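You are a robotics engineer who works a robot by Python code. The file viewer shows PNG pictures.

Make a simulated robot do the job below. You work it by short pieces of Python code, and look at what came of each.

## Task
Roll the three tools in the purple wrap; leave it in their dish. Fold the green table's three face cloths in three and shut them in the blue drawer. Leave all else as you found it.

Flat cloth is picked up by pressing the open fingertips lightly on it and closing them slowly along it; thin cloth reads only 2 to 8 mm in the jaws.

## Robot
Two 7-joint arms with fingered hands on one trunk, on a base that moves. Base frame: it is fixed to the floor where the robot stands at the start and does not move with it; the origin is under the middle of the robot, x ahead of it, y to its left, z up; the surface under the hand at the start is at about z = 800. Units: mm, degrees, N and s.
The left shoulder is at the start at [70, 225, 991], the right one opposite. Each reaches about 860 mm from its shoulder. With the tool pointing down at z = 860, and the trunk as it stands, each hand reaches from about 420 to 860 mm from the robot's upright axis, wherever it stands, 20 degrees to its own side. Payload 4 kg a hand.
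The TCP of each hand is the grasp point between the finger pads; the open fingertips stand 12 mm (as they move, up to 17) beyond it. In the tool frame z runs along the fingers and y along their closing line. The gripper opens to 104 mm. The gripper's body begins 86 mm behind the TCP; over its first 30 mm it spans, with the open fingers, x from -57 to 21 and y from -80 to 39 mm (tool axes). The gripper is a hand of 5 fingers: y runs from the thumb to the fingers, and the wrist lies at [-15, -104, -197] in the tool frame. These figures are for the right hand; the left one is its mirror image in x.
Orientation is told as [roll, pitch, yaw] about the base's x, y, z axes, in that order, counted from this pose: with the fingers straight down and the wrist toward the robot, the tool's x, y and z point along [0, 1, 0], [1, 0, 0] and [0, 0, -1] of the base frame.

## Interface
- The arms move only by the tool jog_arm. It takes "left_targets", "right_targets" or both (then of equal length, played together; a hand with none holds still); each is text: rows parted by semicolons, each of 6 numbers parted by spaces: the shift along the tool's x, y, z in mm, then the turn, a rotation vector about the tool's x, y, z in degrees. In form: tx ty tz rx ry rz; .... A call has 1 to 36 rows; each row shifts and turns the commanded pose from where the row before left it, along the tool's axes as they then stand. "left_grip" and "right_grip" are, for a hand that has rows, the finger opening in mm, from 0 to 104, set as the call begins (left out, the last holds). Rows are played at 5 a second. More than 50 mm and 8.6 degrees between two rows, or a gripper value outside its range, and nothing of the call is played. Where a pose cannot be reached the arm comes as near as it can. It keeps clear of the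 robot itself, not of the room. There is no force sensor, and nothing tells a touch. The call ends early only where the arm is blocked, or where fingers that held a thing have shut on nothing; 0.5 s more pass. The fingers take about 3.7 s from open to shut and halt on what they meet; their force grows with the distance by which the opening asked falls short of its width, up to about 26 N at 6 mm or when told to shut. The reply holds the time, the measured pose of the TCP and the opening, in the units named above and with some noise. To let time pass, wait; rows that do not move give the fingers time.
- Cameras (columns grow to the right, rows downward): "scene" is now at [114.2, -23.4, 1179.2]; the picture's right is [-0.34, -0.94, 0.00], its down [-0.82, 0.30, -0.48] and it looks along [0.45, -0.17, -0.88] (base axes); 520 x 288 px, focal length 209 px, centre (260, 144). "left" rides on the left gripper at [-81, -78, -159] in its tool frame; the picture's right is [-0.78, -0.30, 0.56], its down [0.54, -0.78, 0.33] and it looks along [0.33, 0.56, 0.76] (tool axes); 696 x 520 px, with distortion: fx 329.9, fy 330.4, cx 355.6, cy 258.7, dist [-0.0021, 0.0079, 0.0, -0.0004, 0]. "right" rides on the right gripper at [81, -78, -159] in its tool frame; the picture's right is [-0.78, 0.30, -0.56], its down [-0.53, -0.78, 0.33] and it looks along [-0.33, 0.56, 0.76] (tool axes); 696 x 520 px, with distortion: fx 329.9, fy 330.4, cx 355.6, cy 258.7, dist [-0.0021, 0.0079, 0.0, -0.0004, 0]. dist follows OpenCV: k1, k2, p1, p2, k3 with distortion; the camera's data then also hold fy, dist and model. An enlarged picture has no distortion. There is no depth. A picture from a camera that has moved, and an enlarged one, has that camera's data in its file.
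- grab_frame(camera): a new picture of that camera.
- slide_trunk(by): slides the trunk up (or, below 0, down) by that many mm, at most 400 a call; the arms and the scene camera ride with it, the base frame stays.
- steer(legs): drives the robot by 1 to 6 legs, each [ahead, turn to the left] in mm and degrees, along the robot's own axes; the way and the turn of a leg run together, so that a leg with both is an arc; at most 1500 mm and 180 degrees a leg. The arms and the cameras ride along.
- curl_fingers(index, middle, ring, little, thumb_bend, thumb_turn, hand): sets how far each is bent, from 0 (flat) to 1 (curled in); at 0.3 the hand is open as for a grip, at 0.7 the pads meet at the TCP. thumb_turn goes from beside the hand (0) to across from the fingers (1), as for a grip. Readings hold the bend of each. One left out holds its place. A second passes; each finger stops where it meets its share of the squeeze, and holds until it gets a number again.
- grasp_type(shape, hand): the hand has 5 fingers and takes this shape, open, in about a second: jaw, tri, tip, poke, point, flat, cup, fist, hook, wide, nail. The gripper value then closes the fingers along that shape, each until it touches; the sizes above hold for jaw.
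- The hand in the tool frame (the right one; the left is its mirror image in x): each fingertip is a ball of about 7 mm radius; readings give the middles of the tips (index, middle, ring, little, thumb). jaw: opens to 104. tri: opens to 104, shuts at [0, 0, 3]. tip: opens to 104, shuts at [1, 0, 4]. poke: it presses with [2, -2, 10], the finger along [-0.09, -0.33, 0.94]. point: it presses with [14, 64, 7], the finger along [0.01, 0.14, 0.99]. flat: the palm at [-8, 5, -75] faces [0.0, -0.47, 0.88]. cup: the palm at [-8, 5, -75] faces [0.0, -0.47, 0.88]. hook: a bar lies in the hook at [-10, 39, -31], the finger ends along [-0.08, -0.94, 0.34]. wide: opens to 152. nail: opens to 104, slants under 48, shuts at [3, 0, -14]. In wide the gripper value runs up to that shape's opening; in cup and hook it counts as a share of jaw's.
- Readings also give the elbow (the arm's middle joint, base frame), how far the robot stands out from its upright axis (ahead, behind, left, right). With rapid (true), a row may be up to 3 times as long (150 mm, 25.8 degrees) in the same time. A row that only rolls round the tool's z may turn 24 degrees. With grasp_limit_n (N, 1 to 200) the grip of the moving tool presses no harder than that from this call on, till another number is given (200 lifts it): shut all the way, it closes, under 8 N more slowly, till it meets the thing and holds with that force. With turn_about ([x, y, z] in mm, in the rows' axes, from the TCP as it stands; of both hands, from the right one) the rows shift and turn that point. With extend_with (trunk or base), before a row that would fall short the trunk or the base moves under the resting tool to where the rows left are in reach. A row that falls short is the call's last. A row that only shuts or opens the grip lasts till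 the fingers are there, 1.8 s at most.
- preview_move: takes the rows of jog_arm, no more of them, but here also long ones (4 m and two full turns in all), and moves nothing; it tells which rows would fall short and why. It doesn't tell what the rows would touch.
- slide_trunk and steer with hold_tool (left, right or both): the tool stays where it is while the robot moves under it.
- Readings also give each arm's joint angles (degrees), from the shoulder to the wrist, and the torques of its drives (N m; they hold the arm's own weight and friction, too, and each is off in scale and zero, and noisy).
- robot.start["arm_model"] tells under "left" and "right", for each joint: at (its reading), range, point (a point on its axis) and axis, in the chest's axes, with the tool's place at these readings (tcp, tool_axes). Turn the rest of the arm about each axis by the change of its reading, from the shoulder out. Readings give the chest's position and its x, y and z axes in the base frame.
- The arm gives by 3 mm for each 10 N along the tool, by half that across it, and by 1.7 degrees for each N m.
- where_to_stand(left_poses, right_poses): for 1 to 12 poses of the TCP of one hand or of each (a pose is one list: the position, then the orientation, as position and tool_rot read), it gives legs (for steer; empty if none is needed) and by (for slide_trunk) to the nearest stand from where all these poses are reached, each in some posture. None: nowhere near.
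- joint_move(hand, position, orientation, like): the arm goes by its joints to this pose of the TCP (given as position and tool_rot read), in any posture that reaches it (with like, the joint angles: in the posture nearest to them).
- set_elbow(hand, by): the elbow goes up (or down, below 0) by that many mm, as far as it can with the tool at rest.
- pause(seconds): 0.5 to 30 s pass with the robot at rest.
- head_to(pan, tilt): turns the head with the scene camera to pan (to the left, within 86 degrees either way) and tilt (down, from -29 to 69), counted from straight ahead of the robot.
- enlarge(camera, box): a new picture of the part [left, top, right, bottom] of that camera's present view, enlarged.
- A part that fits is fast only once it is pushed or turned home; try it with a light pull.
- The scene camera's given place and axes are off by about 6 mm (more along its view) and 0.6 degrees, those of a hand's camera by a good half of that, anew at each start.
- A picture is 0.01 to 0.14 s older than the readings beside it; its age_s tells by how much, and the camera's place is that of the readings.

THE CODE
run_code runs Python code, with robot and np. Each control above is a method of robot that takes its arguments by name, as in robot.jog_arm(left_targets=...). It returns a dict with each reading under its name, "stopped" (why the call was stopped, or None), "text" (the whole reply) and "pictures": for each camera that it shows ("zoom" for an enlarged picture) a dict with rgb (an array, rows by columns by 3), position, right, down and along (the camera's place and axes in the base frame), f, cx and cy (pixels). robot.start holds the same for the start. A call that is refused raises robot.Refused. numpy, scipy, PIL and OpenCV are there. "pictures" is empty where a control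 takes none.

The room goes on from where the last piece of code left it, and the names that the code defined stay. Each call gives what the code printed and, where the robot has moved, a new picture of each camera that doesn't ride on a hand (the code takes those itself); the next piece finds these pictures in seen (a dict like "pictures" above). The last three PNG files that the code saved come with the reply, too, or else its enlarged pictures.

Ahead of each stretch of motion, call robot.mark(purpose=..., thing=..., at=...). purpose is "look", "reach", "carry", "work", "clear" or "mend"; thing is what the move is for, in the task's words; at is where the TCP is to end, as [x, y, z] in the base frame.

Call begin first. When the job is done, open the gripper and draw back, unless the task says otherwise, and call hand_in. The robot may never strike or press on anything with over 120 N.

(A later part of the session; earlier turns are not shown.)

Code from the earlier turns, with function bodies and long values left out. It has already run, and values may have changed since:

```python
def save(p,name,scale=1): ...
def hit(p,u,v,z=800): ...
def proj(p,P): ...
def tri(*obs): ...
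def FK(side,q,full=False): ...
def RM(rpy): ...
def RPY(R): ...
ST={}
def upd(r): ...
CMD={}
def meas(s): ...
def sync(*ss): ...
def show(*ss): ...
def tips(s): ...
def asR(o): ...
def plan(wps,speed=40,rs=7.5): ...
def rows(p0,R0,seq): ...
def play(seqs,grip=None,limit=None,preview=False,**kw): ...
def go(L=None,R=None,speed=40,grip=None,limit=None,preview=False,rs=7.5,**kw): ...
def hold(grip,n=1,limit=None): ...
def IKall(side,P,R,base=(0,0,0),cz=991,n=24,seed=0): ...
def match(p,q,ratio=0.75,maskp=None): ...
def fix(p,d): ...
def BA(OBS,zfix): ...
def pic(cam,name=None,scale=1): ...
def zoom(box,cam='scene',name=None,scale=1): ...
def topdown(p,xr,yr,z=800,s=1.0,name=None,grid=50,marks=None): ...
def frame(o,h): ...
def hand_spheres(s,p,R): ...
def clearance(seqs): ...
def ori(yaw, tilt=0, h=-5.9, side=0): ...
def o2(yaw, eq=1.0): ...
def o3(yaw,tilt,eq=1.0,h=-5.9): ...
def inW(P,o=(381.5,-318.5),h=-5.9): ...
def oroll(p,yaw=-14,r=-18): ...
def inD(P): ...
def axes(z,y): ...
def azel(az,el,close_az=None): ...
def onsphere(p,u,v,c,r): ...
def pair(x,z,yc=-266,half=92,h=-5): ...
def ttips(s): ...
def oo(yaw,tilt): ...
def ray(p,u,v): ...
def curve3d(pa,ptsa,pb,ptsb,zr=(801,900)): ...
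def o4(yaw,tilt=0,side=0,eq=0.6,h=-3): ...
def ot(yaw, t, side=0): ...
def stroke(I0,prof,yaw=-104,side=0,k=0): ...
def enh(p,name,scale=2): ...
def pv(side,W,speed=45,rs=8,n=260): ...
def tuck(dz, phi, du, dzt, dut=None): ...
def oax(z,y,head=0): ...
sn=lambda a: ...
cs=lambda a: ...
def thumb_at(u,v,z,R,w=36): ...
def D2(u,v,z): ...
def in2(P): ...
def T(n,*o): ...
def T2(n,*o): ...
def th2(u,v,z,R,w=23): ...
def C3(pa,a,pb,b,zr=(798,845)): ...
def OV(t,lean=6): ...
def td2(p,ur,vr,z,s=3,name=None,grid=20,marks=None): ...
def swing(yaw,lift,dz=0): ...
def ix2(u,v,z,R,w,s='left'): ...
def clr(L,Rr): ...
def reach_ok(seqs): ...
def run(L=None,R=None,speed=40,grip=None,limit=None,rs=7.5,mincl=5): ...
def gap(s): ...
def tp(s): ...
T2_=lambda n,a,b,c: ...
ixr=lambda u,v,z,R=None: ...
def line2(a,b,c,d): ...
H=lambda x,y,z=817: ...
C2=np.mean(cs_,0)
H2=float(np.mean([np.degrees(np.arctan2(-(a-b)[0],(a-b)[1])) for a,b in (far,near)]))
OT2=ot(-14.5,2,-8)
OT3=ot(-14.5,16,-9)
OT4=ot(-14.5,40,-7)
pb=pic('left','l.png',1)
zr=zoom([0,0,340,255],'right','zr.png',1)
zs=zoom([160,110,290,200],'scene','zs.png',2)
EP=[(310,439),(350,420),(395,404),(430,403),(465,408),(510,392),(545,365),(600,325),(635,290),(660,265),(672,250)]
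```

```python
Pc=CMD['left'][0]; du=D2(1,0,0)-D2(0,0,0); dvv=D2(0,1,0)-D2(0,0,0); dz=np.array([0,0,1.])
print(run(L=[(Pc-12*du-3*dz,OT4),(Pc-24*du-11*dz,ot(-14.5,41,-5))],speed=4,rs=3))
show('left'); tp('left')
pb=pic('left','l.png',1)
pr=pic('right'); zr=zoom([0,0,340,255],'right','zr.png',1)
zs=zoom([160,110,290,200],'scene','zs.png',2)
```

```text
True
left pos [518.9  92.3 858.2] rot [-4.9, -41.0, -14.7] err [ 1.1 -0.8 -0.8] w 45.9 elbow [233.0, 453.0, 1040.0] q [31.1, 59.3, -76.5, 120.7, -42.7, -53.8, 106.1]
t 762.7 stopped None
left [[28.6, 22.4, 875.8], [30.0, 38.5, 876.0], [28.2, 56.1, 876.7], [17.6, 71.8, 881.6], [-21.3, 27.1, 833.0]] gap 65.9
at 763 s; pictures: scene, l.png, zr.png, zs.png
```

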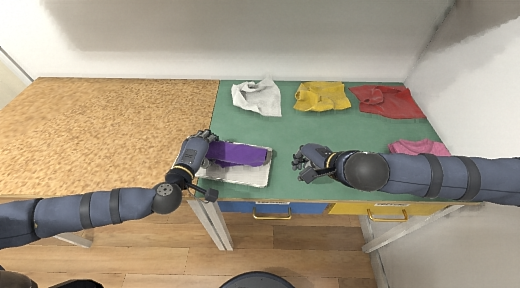

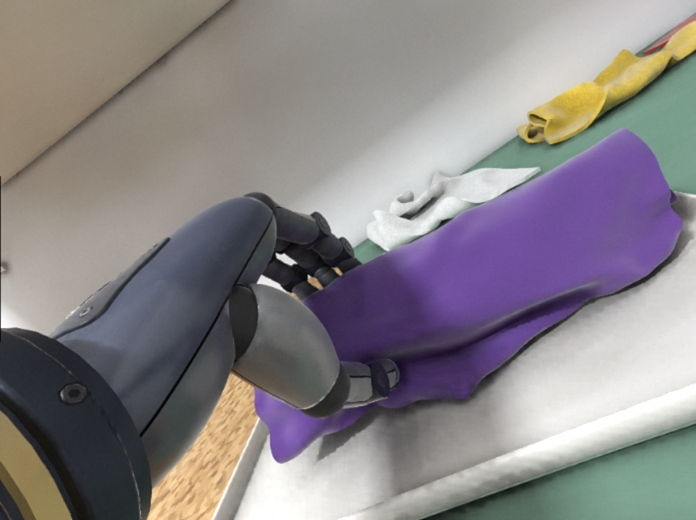

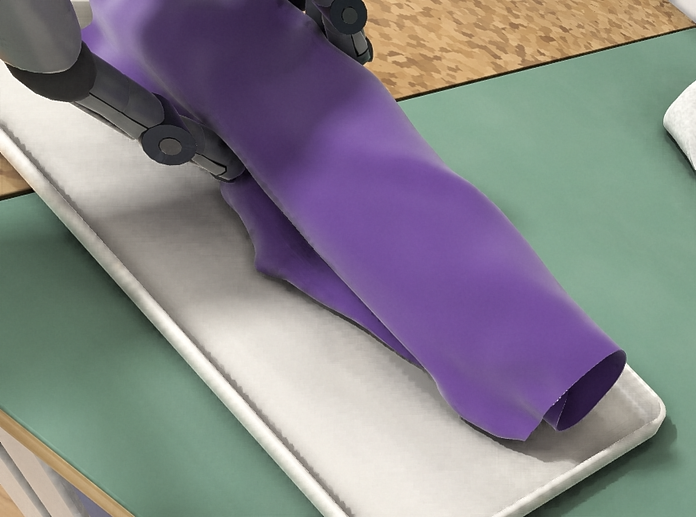

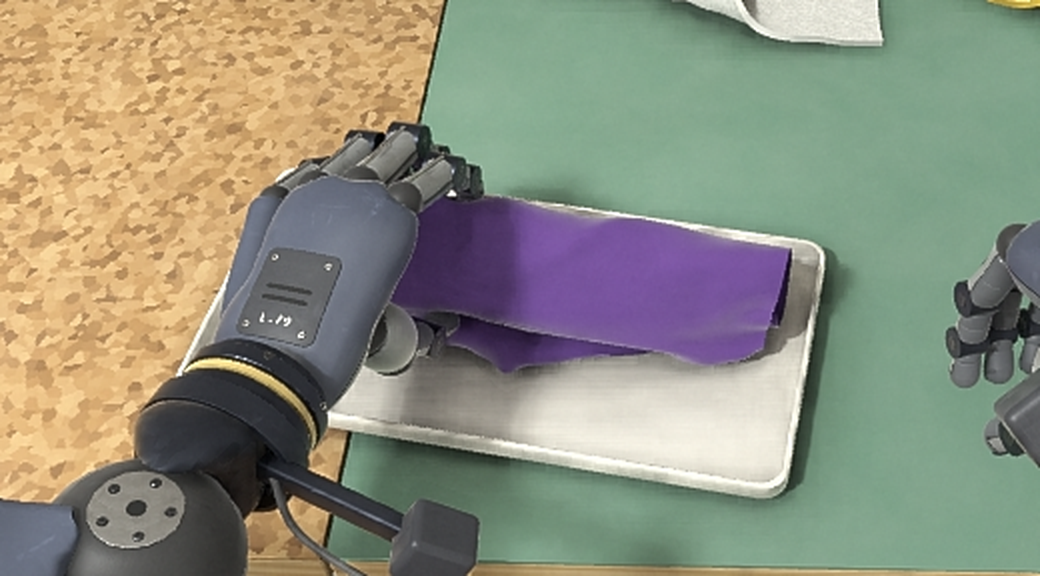

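```python
p_,R_=meas('left'); thl=R_.T@(tips('left')[4]-p_); off=p_-CMD['left'][0]; print(thl,off)
def thp(u,v,z,t,s,y=-14.5):
    R=ot(y,t,s); return (D2(u,v,z)-R@thl-off,R)
WA=[thp(-26,27,846,41,-7),thp(-57,27,844,38,-7),thp(-72,27,834.5,34,-7),thp(-86,27,828.5,28,-7)]
print(reach_ok(plan({'left':WA},5,3)))
print(run(L=WA[:2],speed=[5,6],rs=3))
show('left'); tp('left')
pb=pic('left','l.png',1)
pr=pic('right'); zr=zoom([0,20,340,275],'right','zr.png',1)
zs=zoom([160,115,290,205],'scene','zs.png',2)
```

```text
[ -1.4 -35.    3.1] [ 1.1 -0.8 -0.8]
True
True
left pos [484.7 101.5 868.2] rot [-7.3, -38.1, -14.3] err [ 0.2  0.  -0.4] w 45.7 elbow [218.0, 472.0, 1059.0] q [28.8, 64.5, -76.2, 127.7, -40.6, -54.1, 106.1]
t 765.0 stopped None
left [[-6.1, 23.1, 884.6], [-4.4, 39.1, 884.3], [-5.8, 56.8, 884.5], [-15.7, 72.9, 889.4], [-57.9, 27.4, 844.3]] gap 65.8
at 765 s; pictures: scene, l.png, zr.png, zs.png
```

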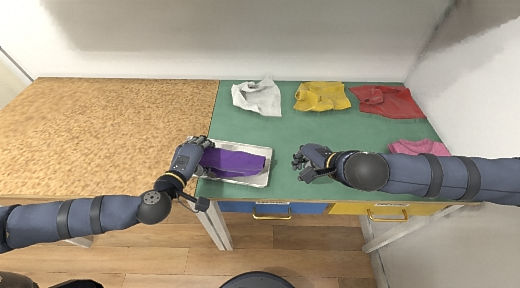

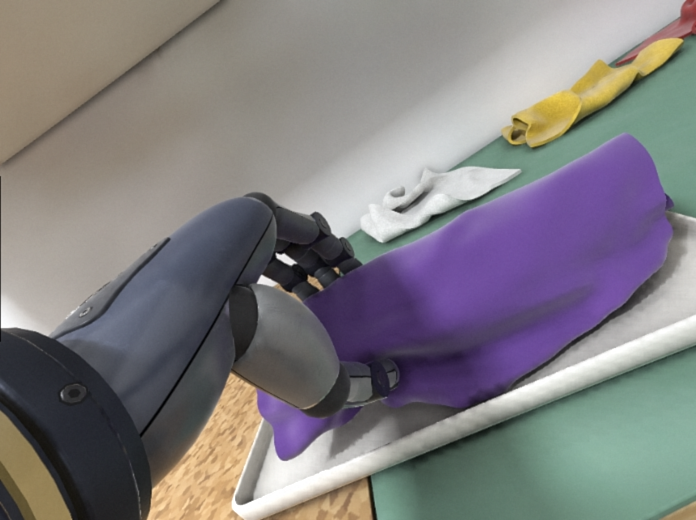

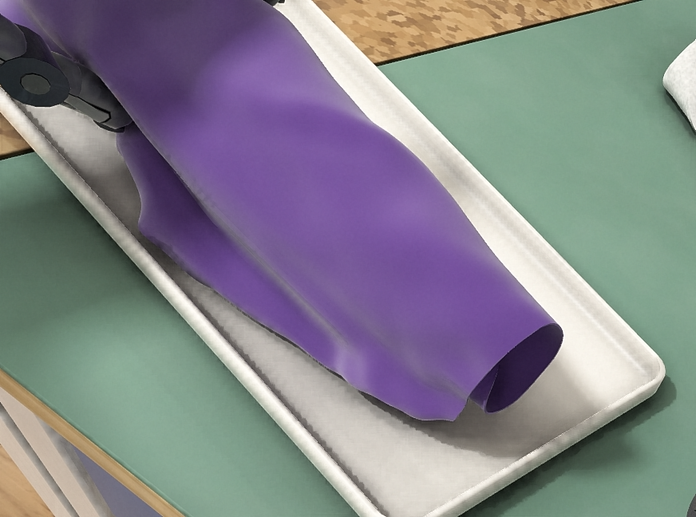

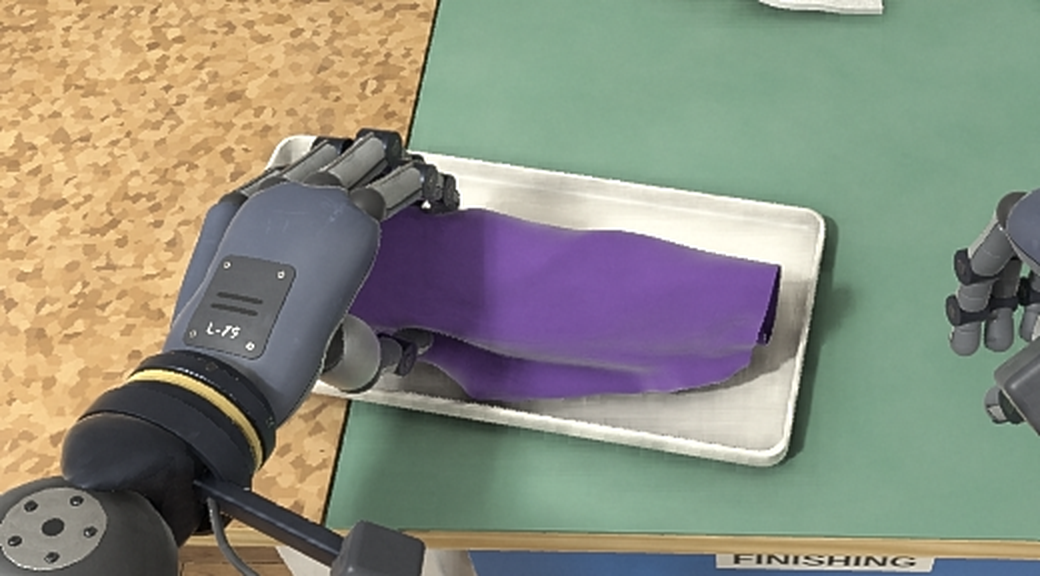

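```python
WB=[thp(-66,27,842,37,-7,-19),thp(-77,27,836,35,-7,-22),thp(-88,27,830,32,-6,-22)]
print(run(L=WB,speed=4,rs=2.5))
show('left'); tp('left')
pb=pic('left','l.png',1)
pr=pic('right'); zr=zoom([0,30,340,285],'right','zr.png',1)
zs=zoom([160,120,290,210],'scene','zs.png',2)
```

```text
True
left pos [456.6 103.9 850.8] rot [-6.2, -32.2, -22.1] err [ 0.9 -0.9 -1. ] w 44.3 elbow [209.0, 485.0, 1079.0] q [29.2, 68.8, -77.9, 129.2, -36.7, -45.4, 103.5]
t 767.4 stopped None
left [[-32.9, 14.4, 864.5], [-30.5, 31.2, 862.7], [-31.1, 49.3, 863.0], [-35.9, 65.2, 869.8], [-87.8, 26.2, 830.2]] gap 65.8
at 767 s; pictures: scene, l.png, zr.png, zs.png
```

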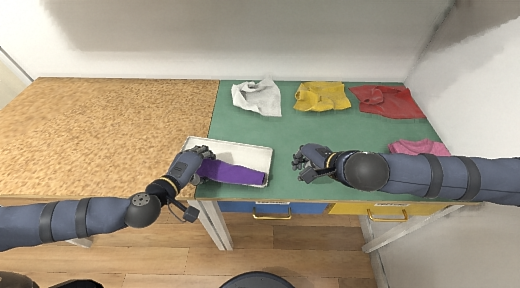

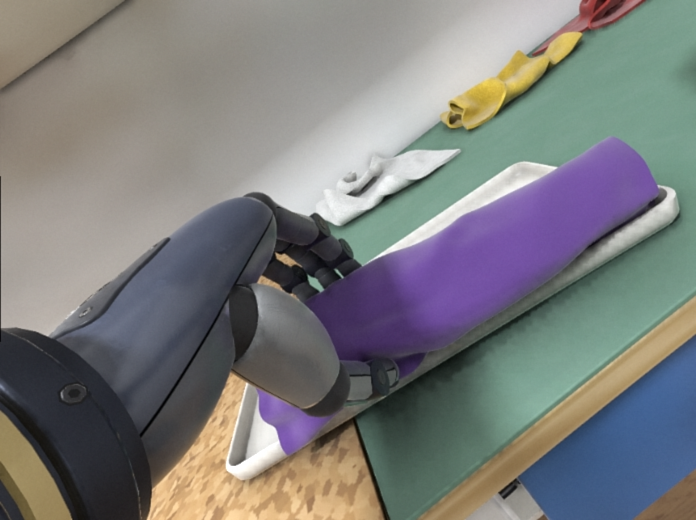

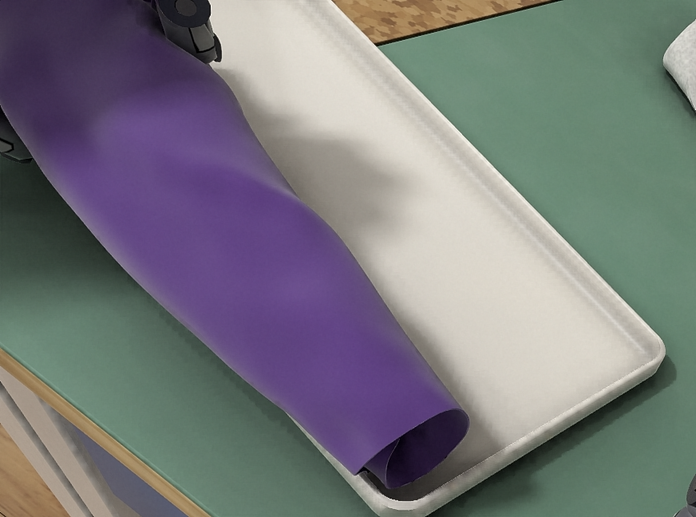

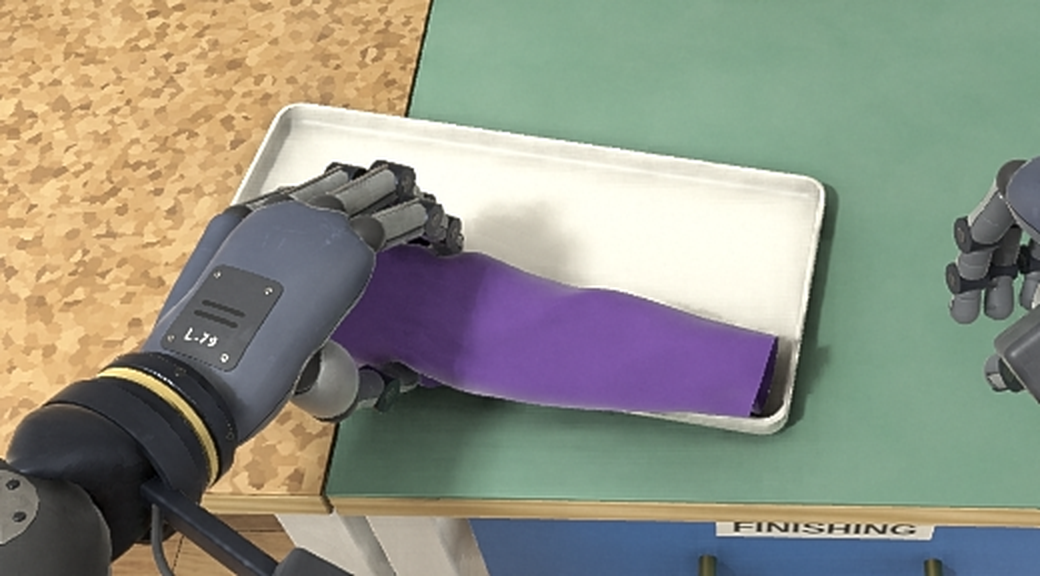

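```python
zl=zoom([220,310,480,505],'left','zl.png',1)
zl2=zoom([440,130,696,322],'left','zl2.png',1)
zr=zoom([140,210,260,300],'right','zr.png',1)
```

```text
at 767 s; pictures: zl.png, zl2.png, zr.png
```

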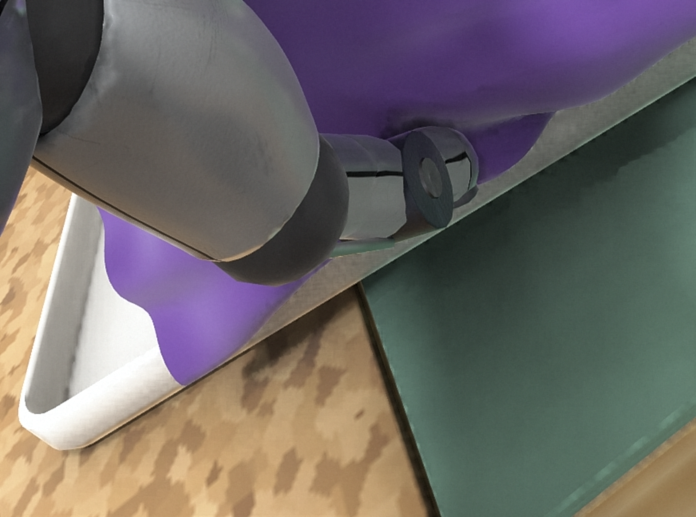

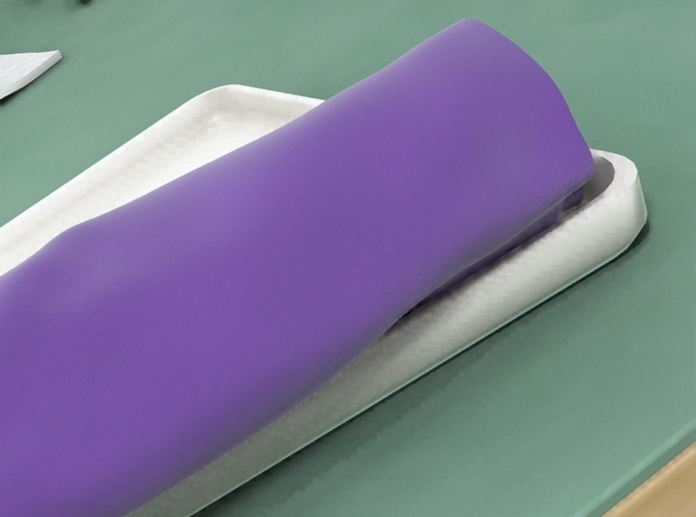

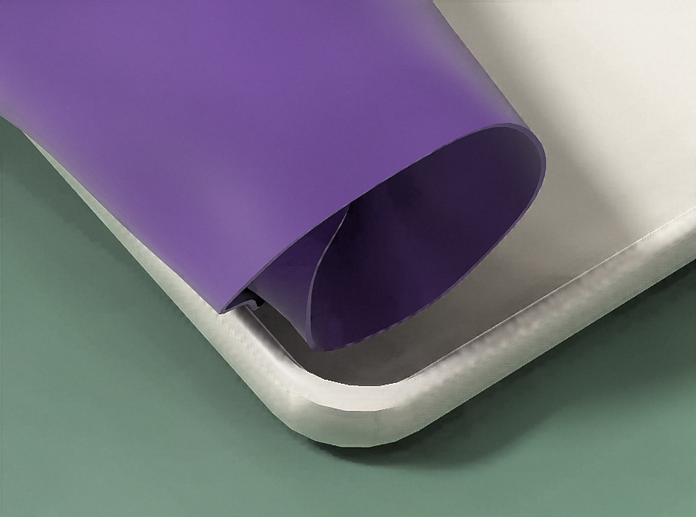

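```python
off=meas('left')[0]-CMD['left'][0]
WC=[thp(-76,27,828.5,25,-6,-21),thp(-64,27,826,15,-6,-20),thp(-58,27,821,8,-5,-19)]
print(run(L=WC,speed=4,rs=2.5))
show('left'); tp('left')
pb=pic('left','l.png',1)
pr=pic('right'); zr=zoom([0,30,340,285],'right','zr.png',1)
zs=zoom([160,120,290,210],'scene','zs.png',2)
```

```text
True
left pos [491.8  95.7 830.2] rot [-5.2, -8.1, -19.4] err [ 0.6 -1.3  0.4] w 43.9 elbow [275.0, 452.0, 1089.0] q [52.3, 61.1, -84.2, 122.0, 17.3, -51.3, 74.8]
t 770.2 stopped None
left [[5.8, 16.9, 831.5], [7.7, 33.0, 829.7], [6.6, 51.1, 831.6], [4.4, 66.2, 840.8], [-57.7, 26.1, 822.7]] gap 64.8
at 770 s; pictures: scene, l.png, zr.png, zs.png
```

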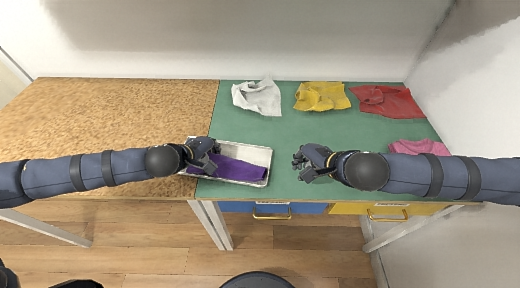

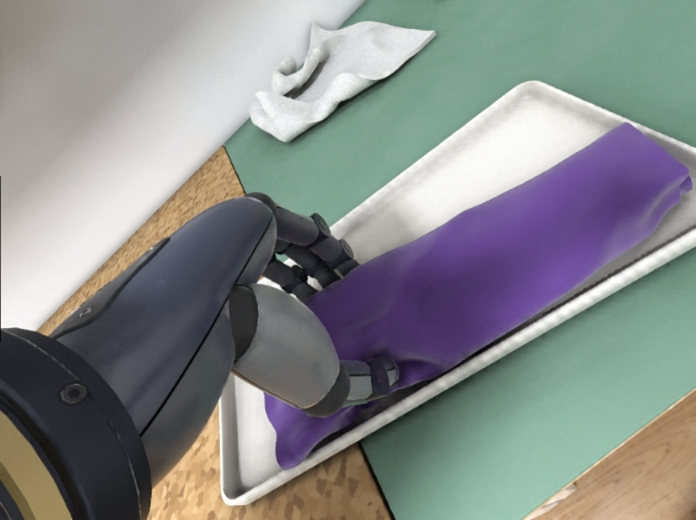

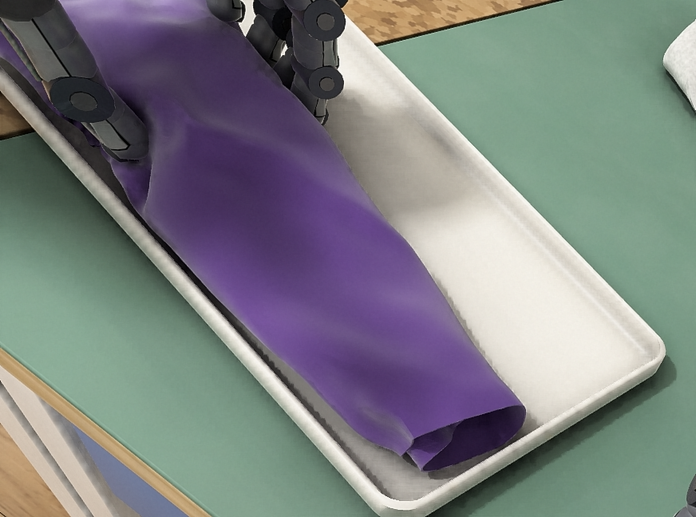

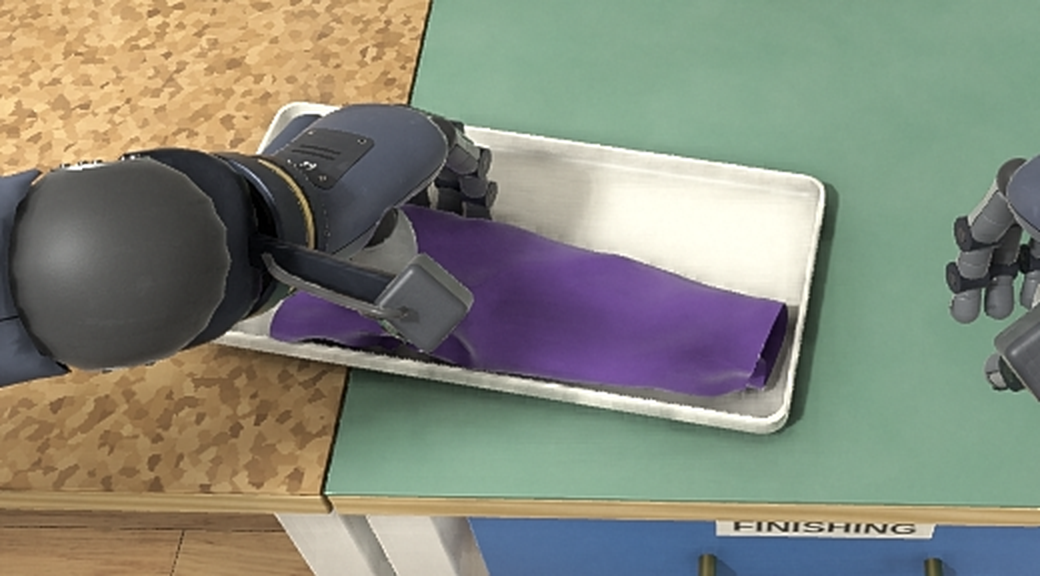

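```python
print(run(L=[thp(-57,27,819.5,-1,-3,-19)],speed=3,rs=2.5))
show('left'); tp('left')
pb=pic('left','l.png',1)
pr=pic('right'); zr=zoom([0,30,340,285],'right','zr.png',1)
```

```text
True
left pos [493.9  94.9 825.5] rot [-3.1, 0.8, -19.2] err [ 1.  -1.5  2.6] w 43.9 elbow [298.0, 435.0, 1093.0] q [57.7, 57.1, -85.3, 118.1, 31.8, -57.4, 66.6]
t 771.5 stopped None
left [[7.9, 16.9, 821.9], [10.4, 33.6, 820.3], [8.6, 51.0, 823.6], [7.8, 65.7, 833.8], [-56.2, 25.9, 823.2]] gap 64.7
at 771 s; pictures: scene, l.png, zr.png
```

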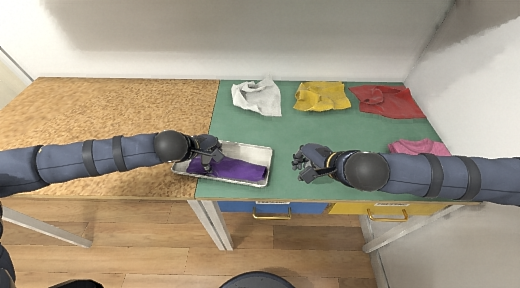

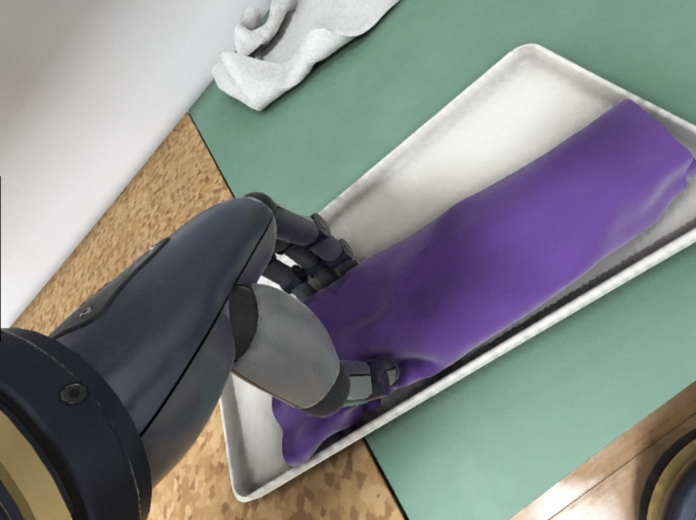

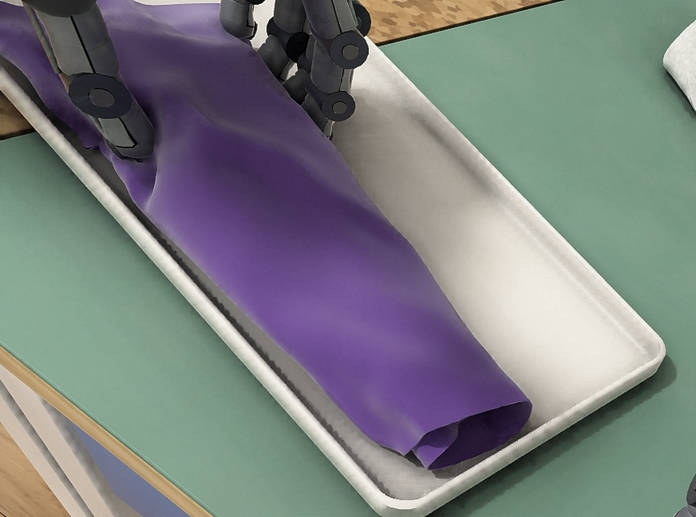

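```python
robot.mark(purpose='clear',thing='purple wrap',at=list(D2(-30,170,900)))
p,R=CMD['left']
play({'left':[(p+[0,0,1.5],R),(p+[0,0,2.5],R)]+[(p+[0,0,2.5],R)]*3},{'left':58})
print(run(L=[(p+[0,0,25],R),(D2(-25,70,880),ot(-16,0,-4)),(D2(-35,185,895),o4(-13,-2,-6))],speed=[9,20,30]))
show('left')
pb=pic('left','l.png',1)
pr=pic('right','r.png',1)
zs=zoom([160,120,290,210],'scene','zs.png',2)
```

```text
True
left pos [520.7 252.8 894.3] rot [-5.6, -3.8, -12.6] err [ 0.8 -0.6 -0.7] w 57.8 elbow [194.0, 512.0, 1172.0] q [60.3, 83.5, -80.6, 118.7, 49.2, -39.4, 51.5]
t 775.3 stopped None
at 775 s; pictures: scene, l.png, r.png, zs.png
```

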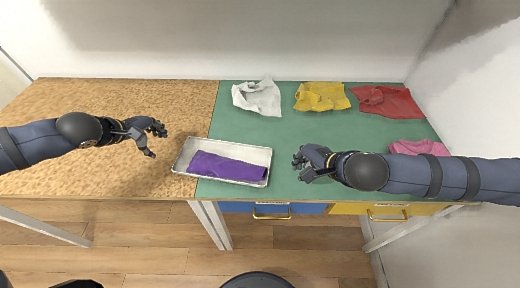

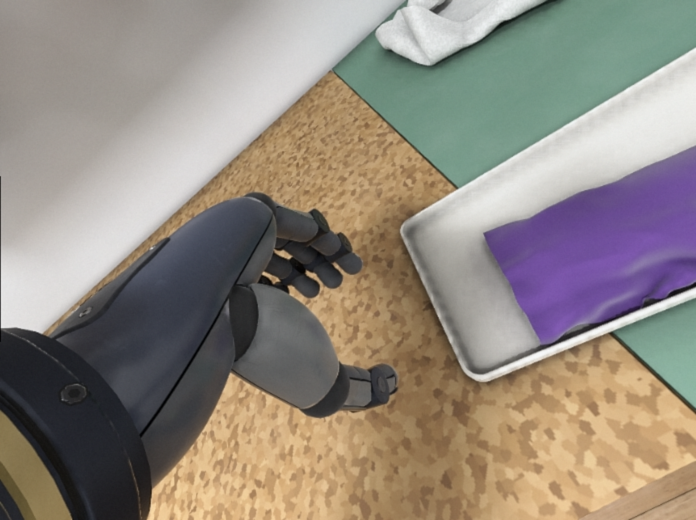

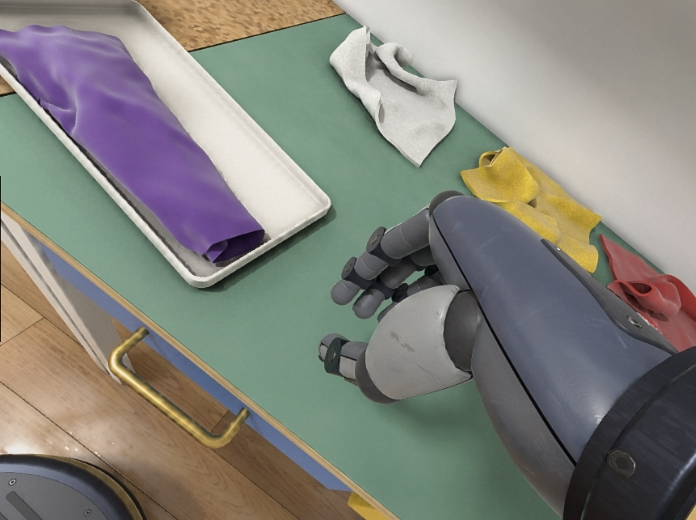

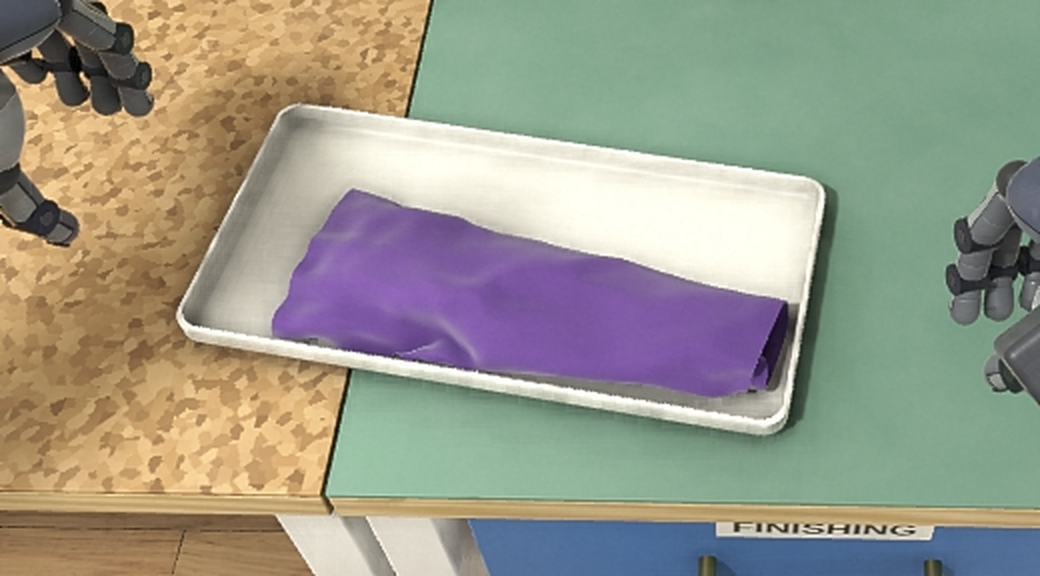

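```python
zs2=zoom([188,143,268,188],'scene','zs.png',2)
zl=zoom([470,170,696,350],'left','zl.png',1)
zr=zoom([0,20,300,290],'right','zr.png',1)
```

```text
at 775 s; pictures: zs.png, zl.png, zr.png
```

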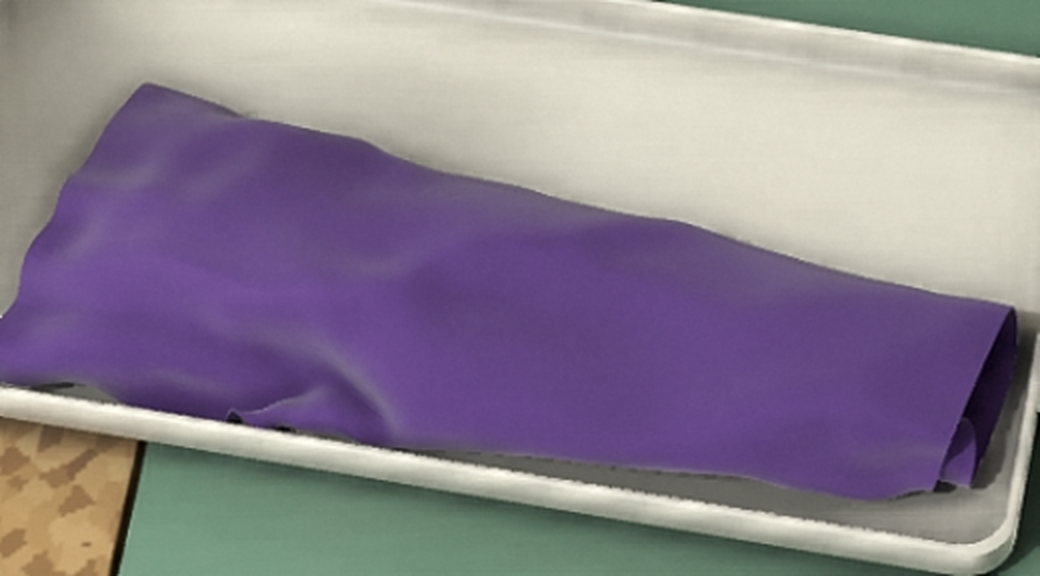

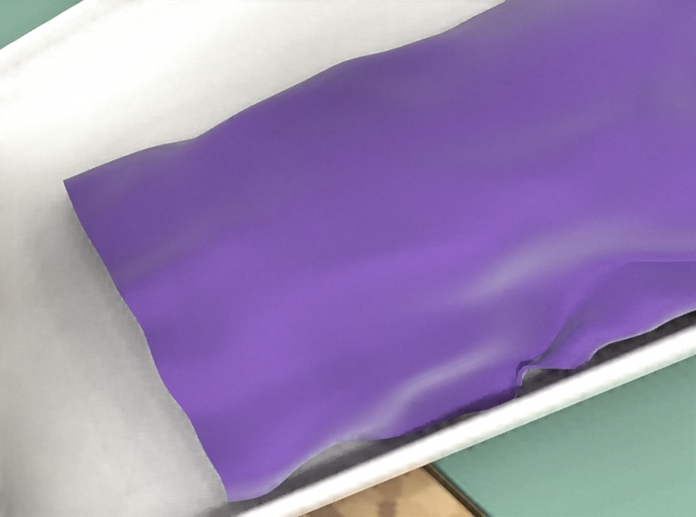

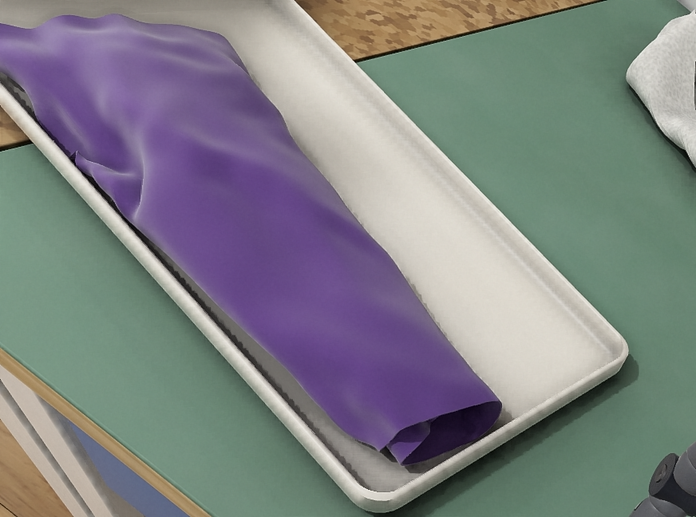

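```python
print(ST['stands out'],ST['robot x, y, heading'],ST['chest position'],ST['trunk travel left (down, up)'],ST['head pan, tilt'])
ps=pic('scene','s.png',2); print(ps['position'])
zd=zoom([190,185,350,245],'scene','zd.png',2)
zr=zoom([0,200,400,520],'right','zr.png',1)
```

```text
[550.0, 270.0, 620.0, 530.0] [-19.0, -11.6, -9.4] [-15.6, -11.2, 1197.2] [-691.0, 249.0] [4.9, 51.9]
[ 112.1  -25.2 1393.7]
at 775 s; pictures: s.png, zd.png, zr.png
```

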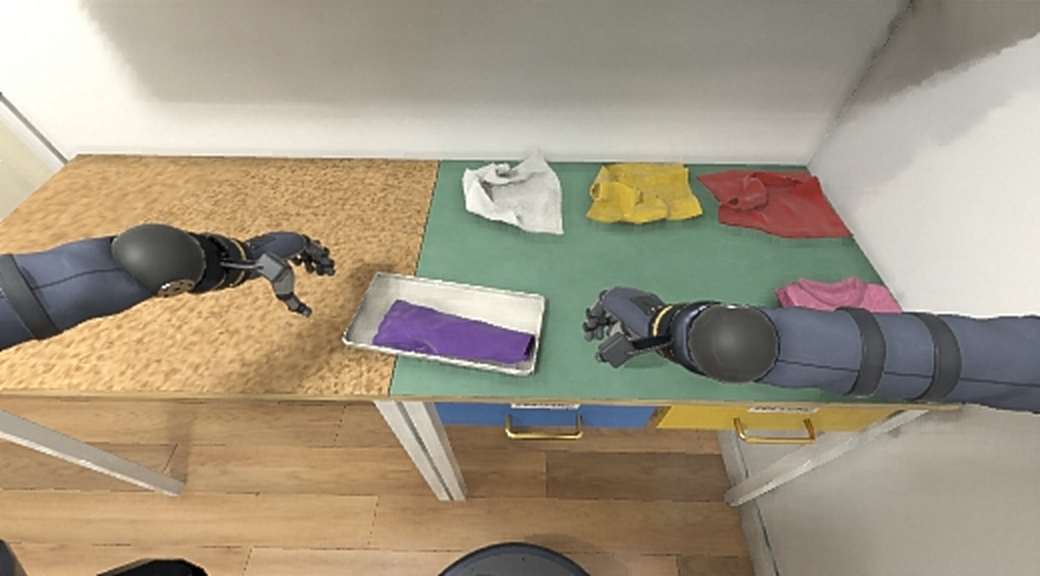

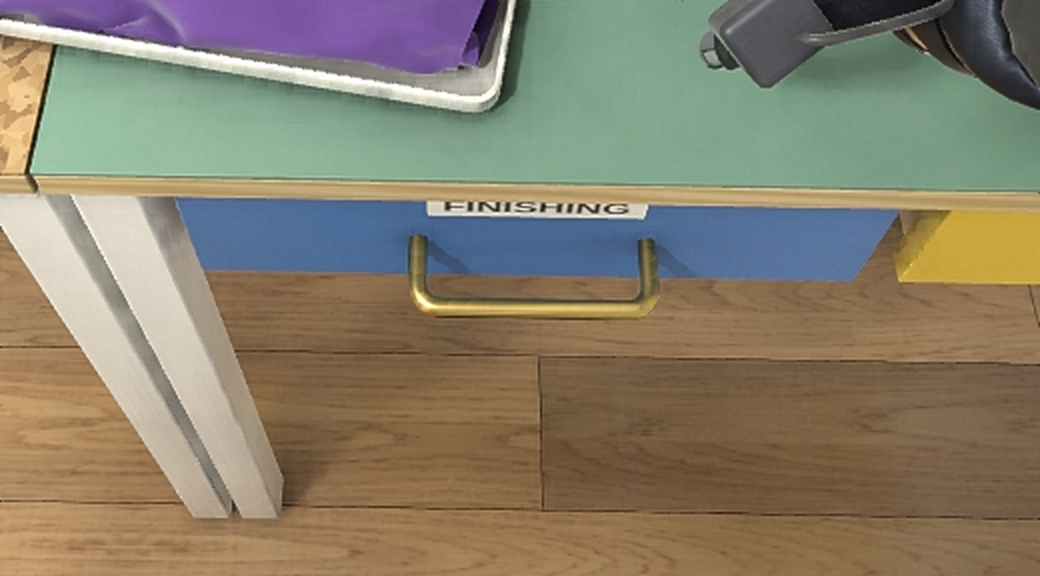

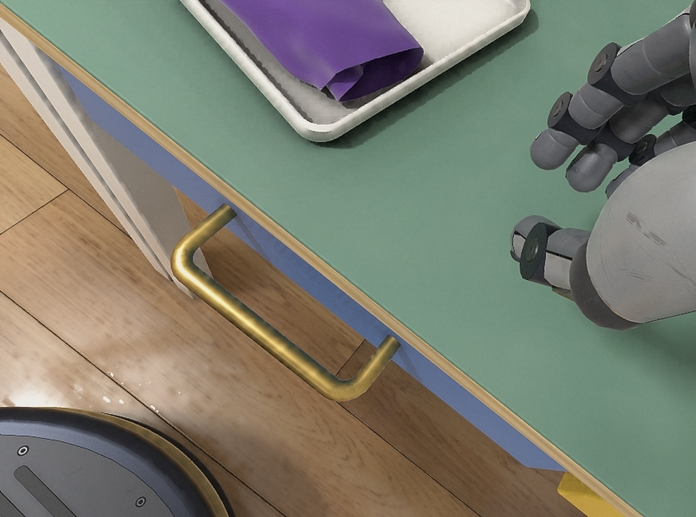

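```python
Z2=lambda x,y:(zd,x/2,y/2)
a=hit(zd,32/2,174/2,800.5); b=hit(zd,1040/2,193/2,800.5); print('front edge',a.round(1),b.round(1))
a2=hit(zr,62,47,800.5); b2=hit(zr,640,510,800.5); print(a2.round(1),b2.round(1))
TH=float(np.degrees(np.arctan2(-(a-b)[0],(a-b)[1]))); TO=a[:2].copy(); print(TO,TH)
def TF(u,v,z): return np.array([TO[0]+u*cs(TH)-v*sn(TH),TO[1]+u*sn(TH)+v*cs(TH),z],float)
def inT(P):
    d=np.array(P[:2])-TO; return np.array([d[0]*cs(TH)+d[1]*sn(TH),-d[0]*sn(TH)+d[1]*cs(TH),P[2]])
# from here on the 'D2' helpers work in the table frame
CD,HD=C2.copy(),H2
C2,H2=TO.copy(),TH
T('post L root',Z2(418,238),(zr,229,210))
T('post R root',Z2(647,242),(zr,394,340))
T('bend L',Z2(421,303),(zr,180,263))
T('bend R',Z2(649,306),(zr,343,394))
T('front bottom right',Z2(853,281),(zr,528,467))
print('bottom left',[np.round(inT(hit(zd,203/2,270/2,z)),0).tolist() for z in (660,680,700)])
for n,q in [('FR',(961,403)),('BR',(810,165)),('BL',(439,160))]: print(n,np.round(inT(hit(ps,q[0]/2,q[1]/2,800.5)),0))
print('base',np.round(inT([*ST['robot x, y, heading'][:2],0]),0))
td2(ps,(-20,620),(-880,40),803,1.15,'td.png',grid=50);
```

```text
front edge [386.3 149.3 800.5] [ 346.5 -313.6  800.5]
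[378.6  37.6 800.5] [ 352.5 -266.1  800.5]
[386.3 149.3] -4.91382563218317
post L root [384.5 -27.6 696.7] [0.2, 0.2] [  13.4 -176.4  696.7]
post R root [ 374.8 -147.7  696.4] [0.2, 0.2] [  14.  -296.9  696.4]
bend L [351.5 -27.8 691.5] [0.9, 0.9] [ -19.5 -179.5  691.5]
bend R [ 339.1 -141.3  704.8] [1.1, 1.1] [ -22.1 -293.6  704.8]
front bottom right [ 365.8 -269.8  641.2] [0.6, 0.6] [  15.5 -419.4  641.2]
bottom left [[8.0, -58.0, 660.0], [0.0, -62.0, 680.0], [-7.0, -66.0, 700.0]]
FR [   4. -855.  800.]
BR [ 594. -872.  800.]
BL [592.   8. 800.]
base [-390. -195.    0.]
at 775 s; pictures: td.png
```

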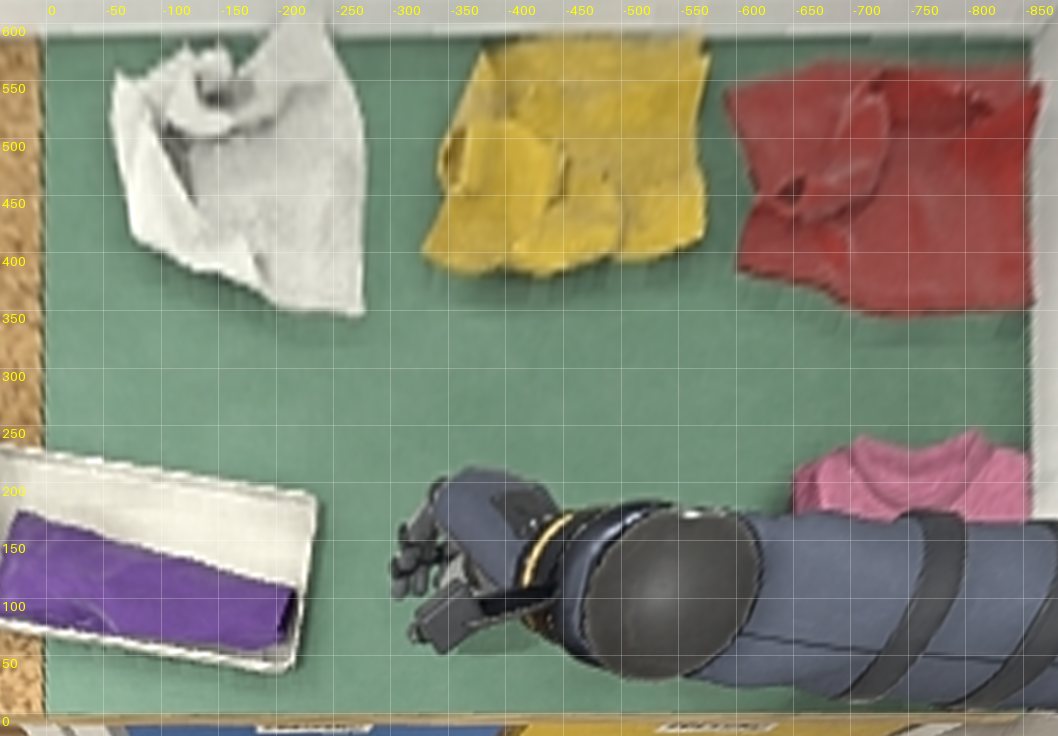

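```python
zw=zoom([222,72,308,121],'scene','zw.png',2)
zy=zoom([282,72,368,121],'scene','zy.png',2)
zq=zoom([343,74,431,124],'scene','zq.png',2)
```

```text
at 775 s; pictures: zw.png, zy.png, zq.png
```

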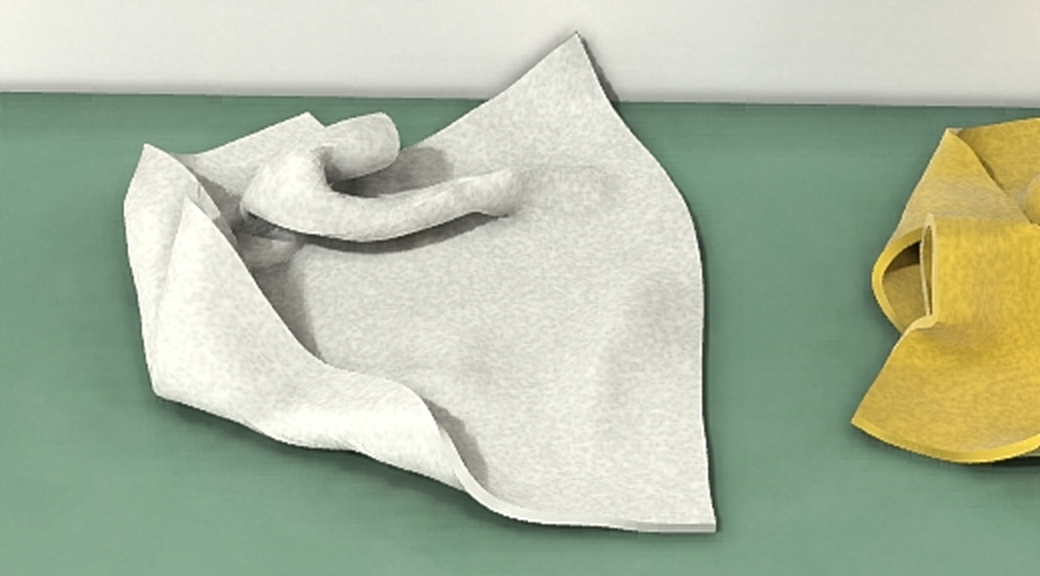

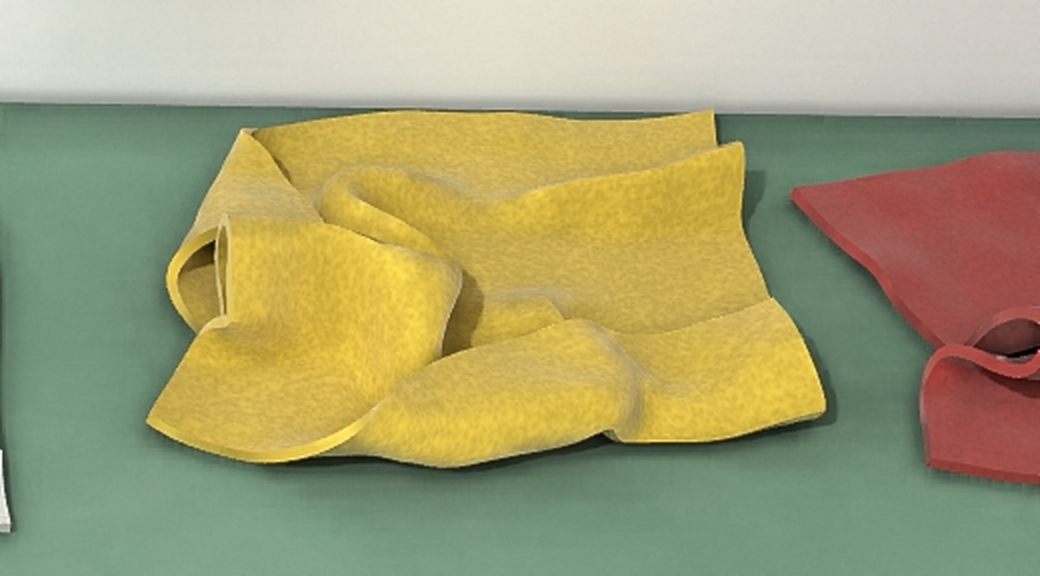

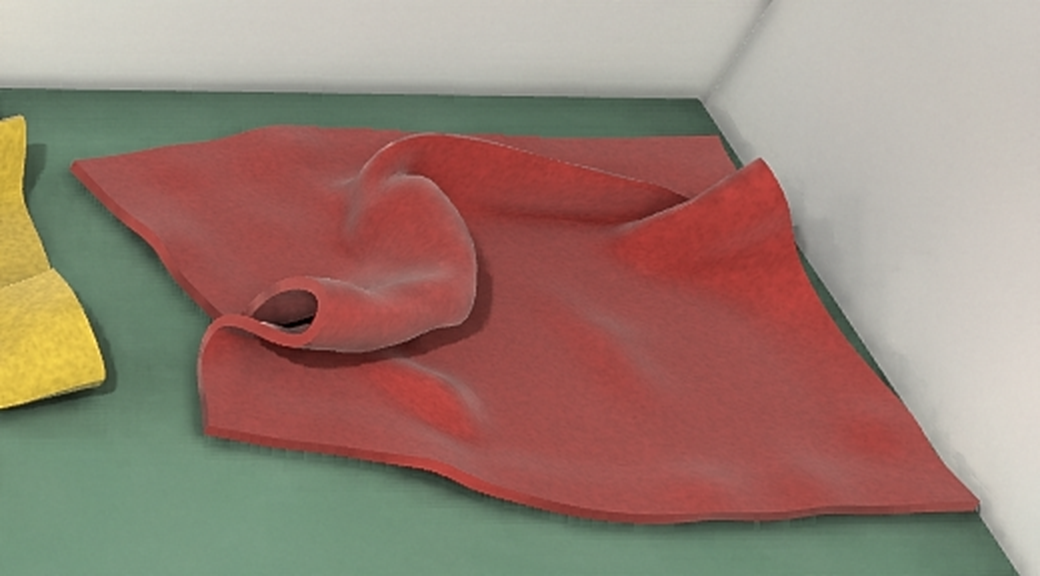

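```python
rw=zoom([300,15,510,172],'right','rw.png',1)
ry=zoom([440,130,640,280],'right','ry.png',1)
lw=zoom([360,0,560,150],'left','lw.png',1)
```

```text
at 775 s; pictures: rw.png, ry.png, lw.png
```

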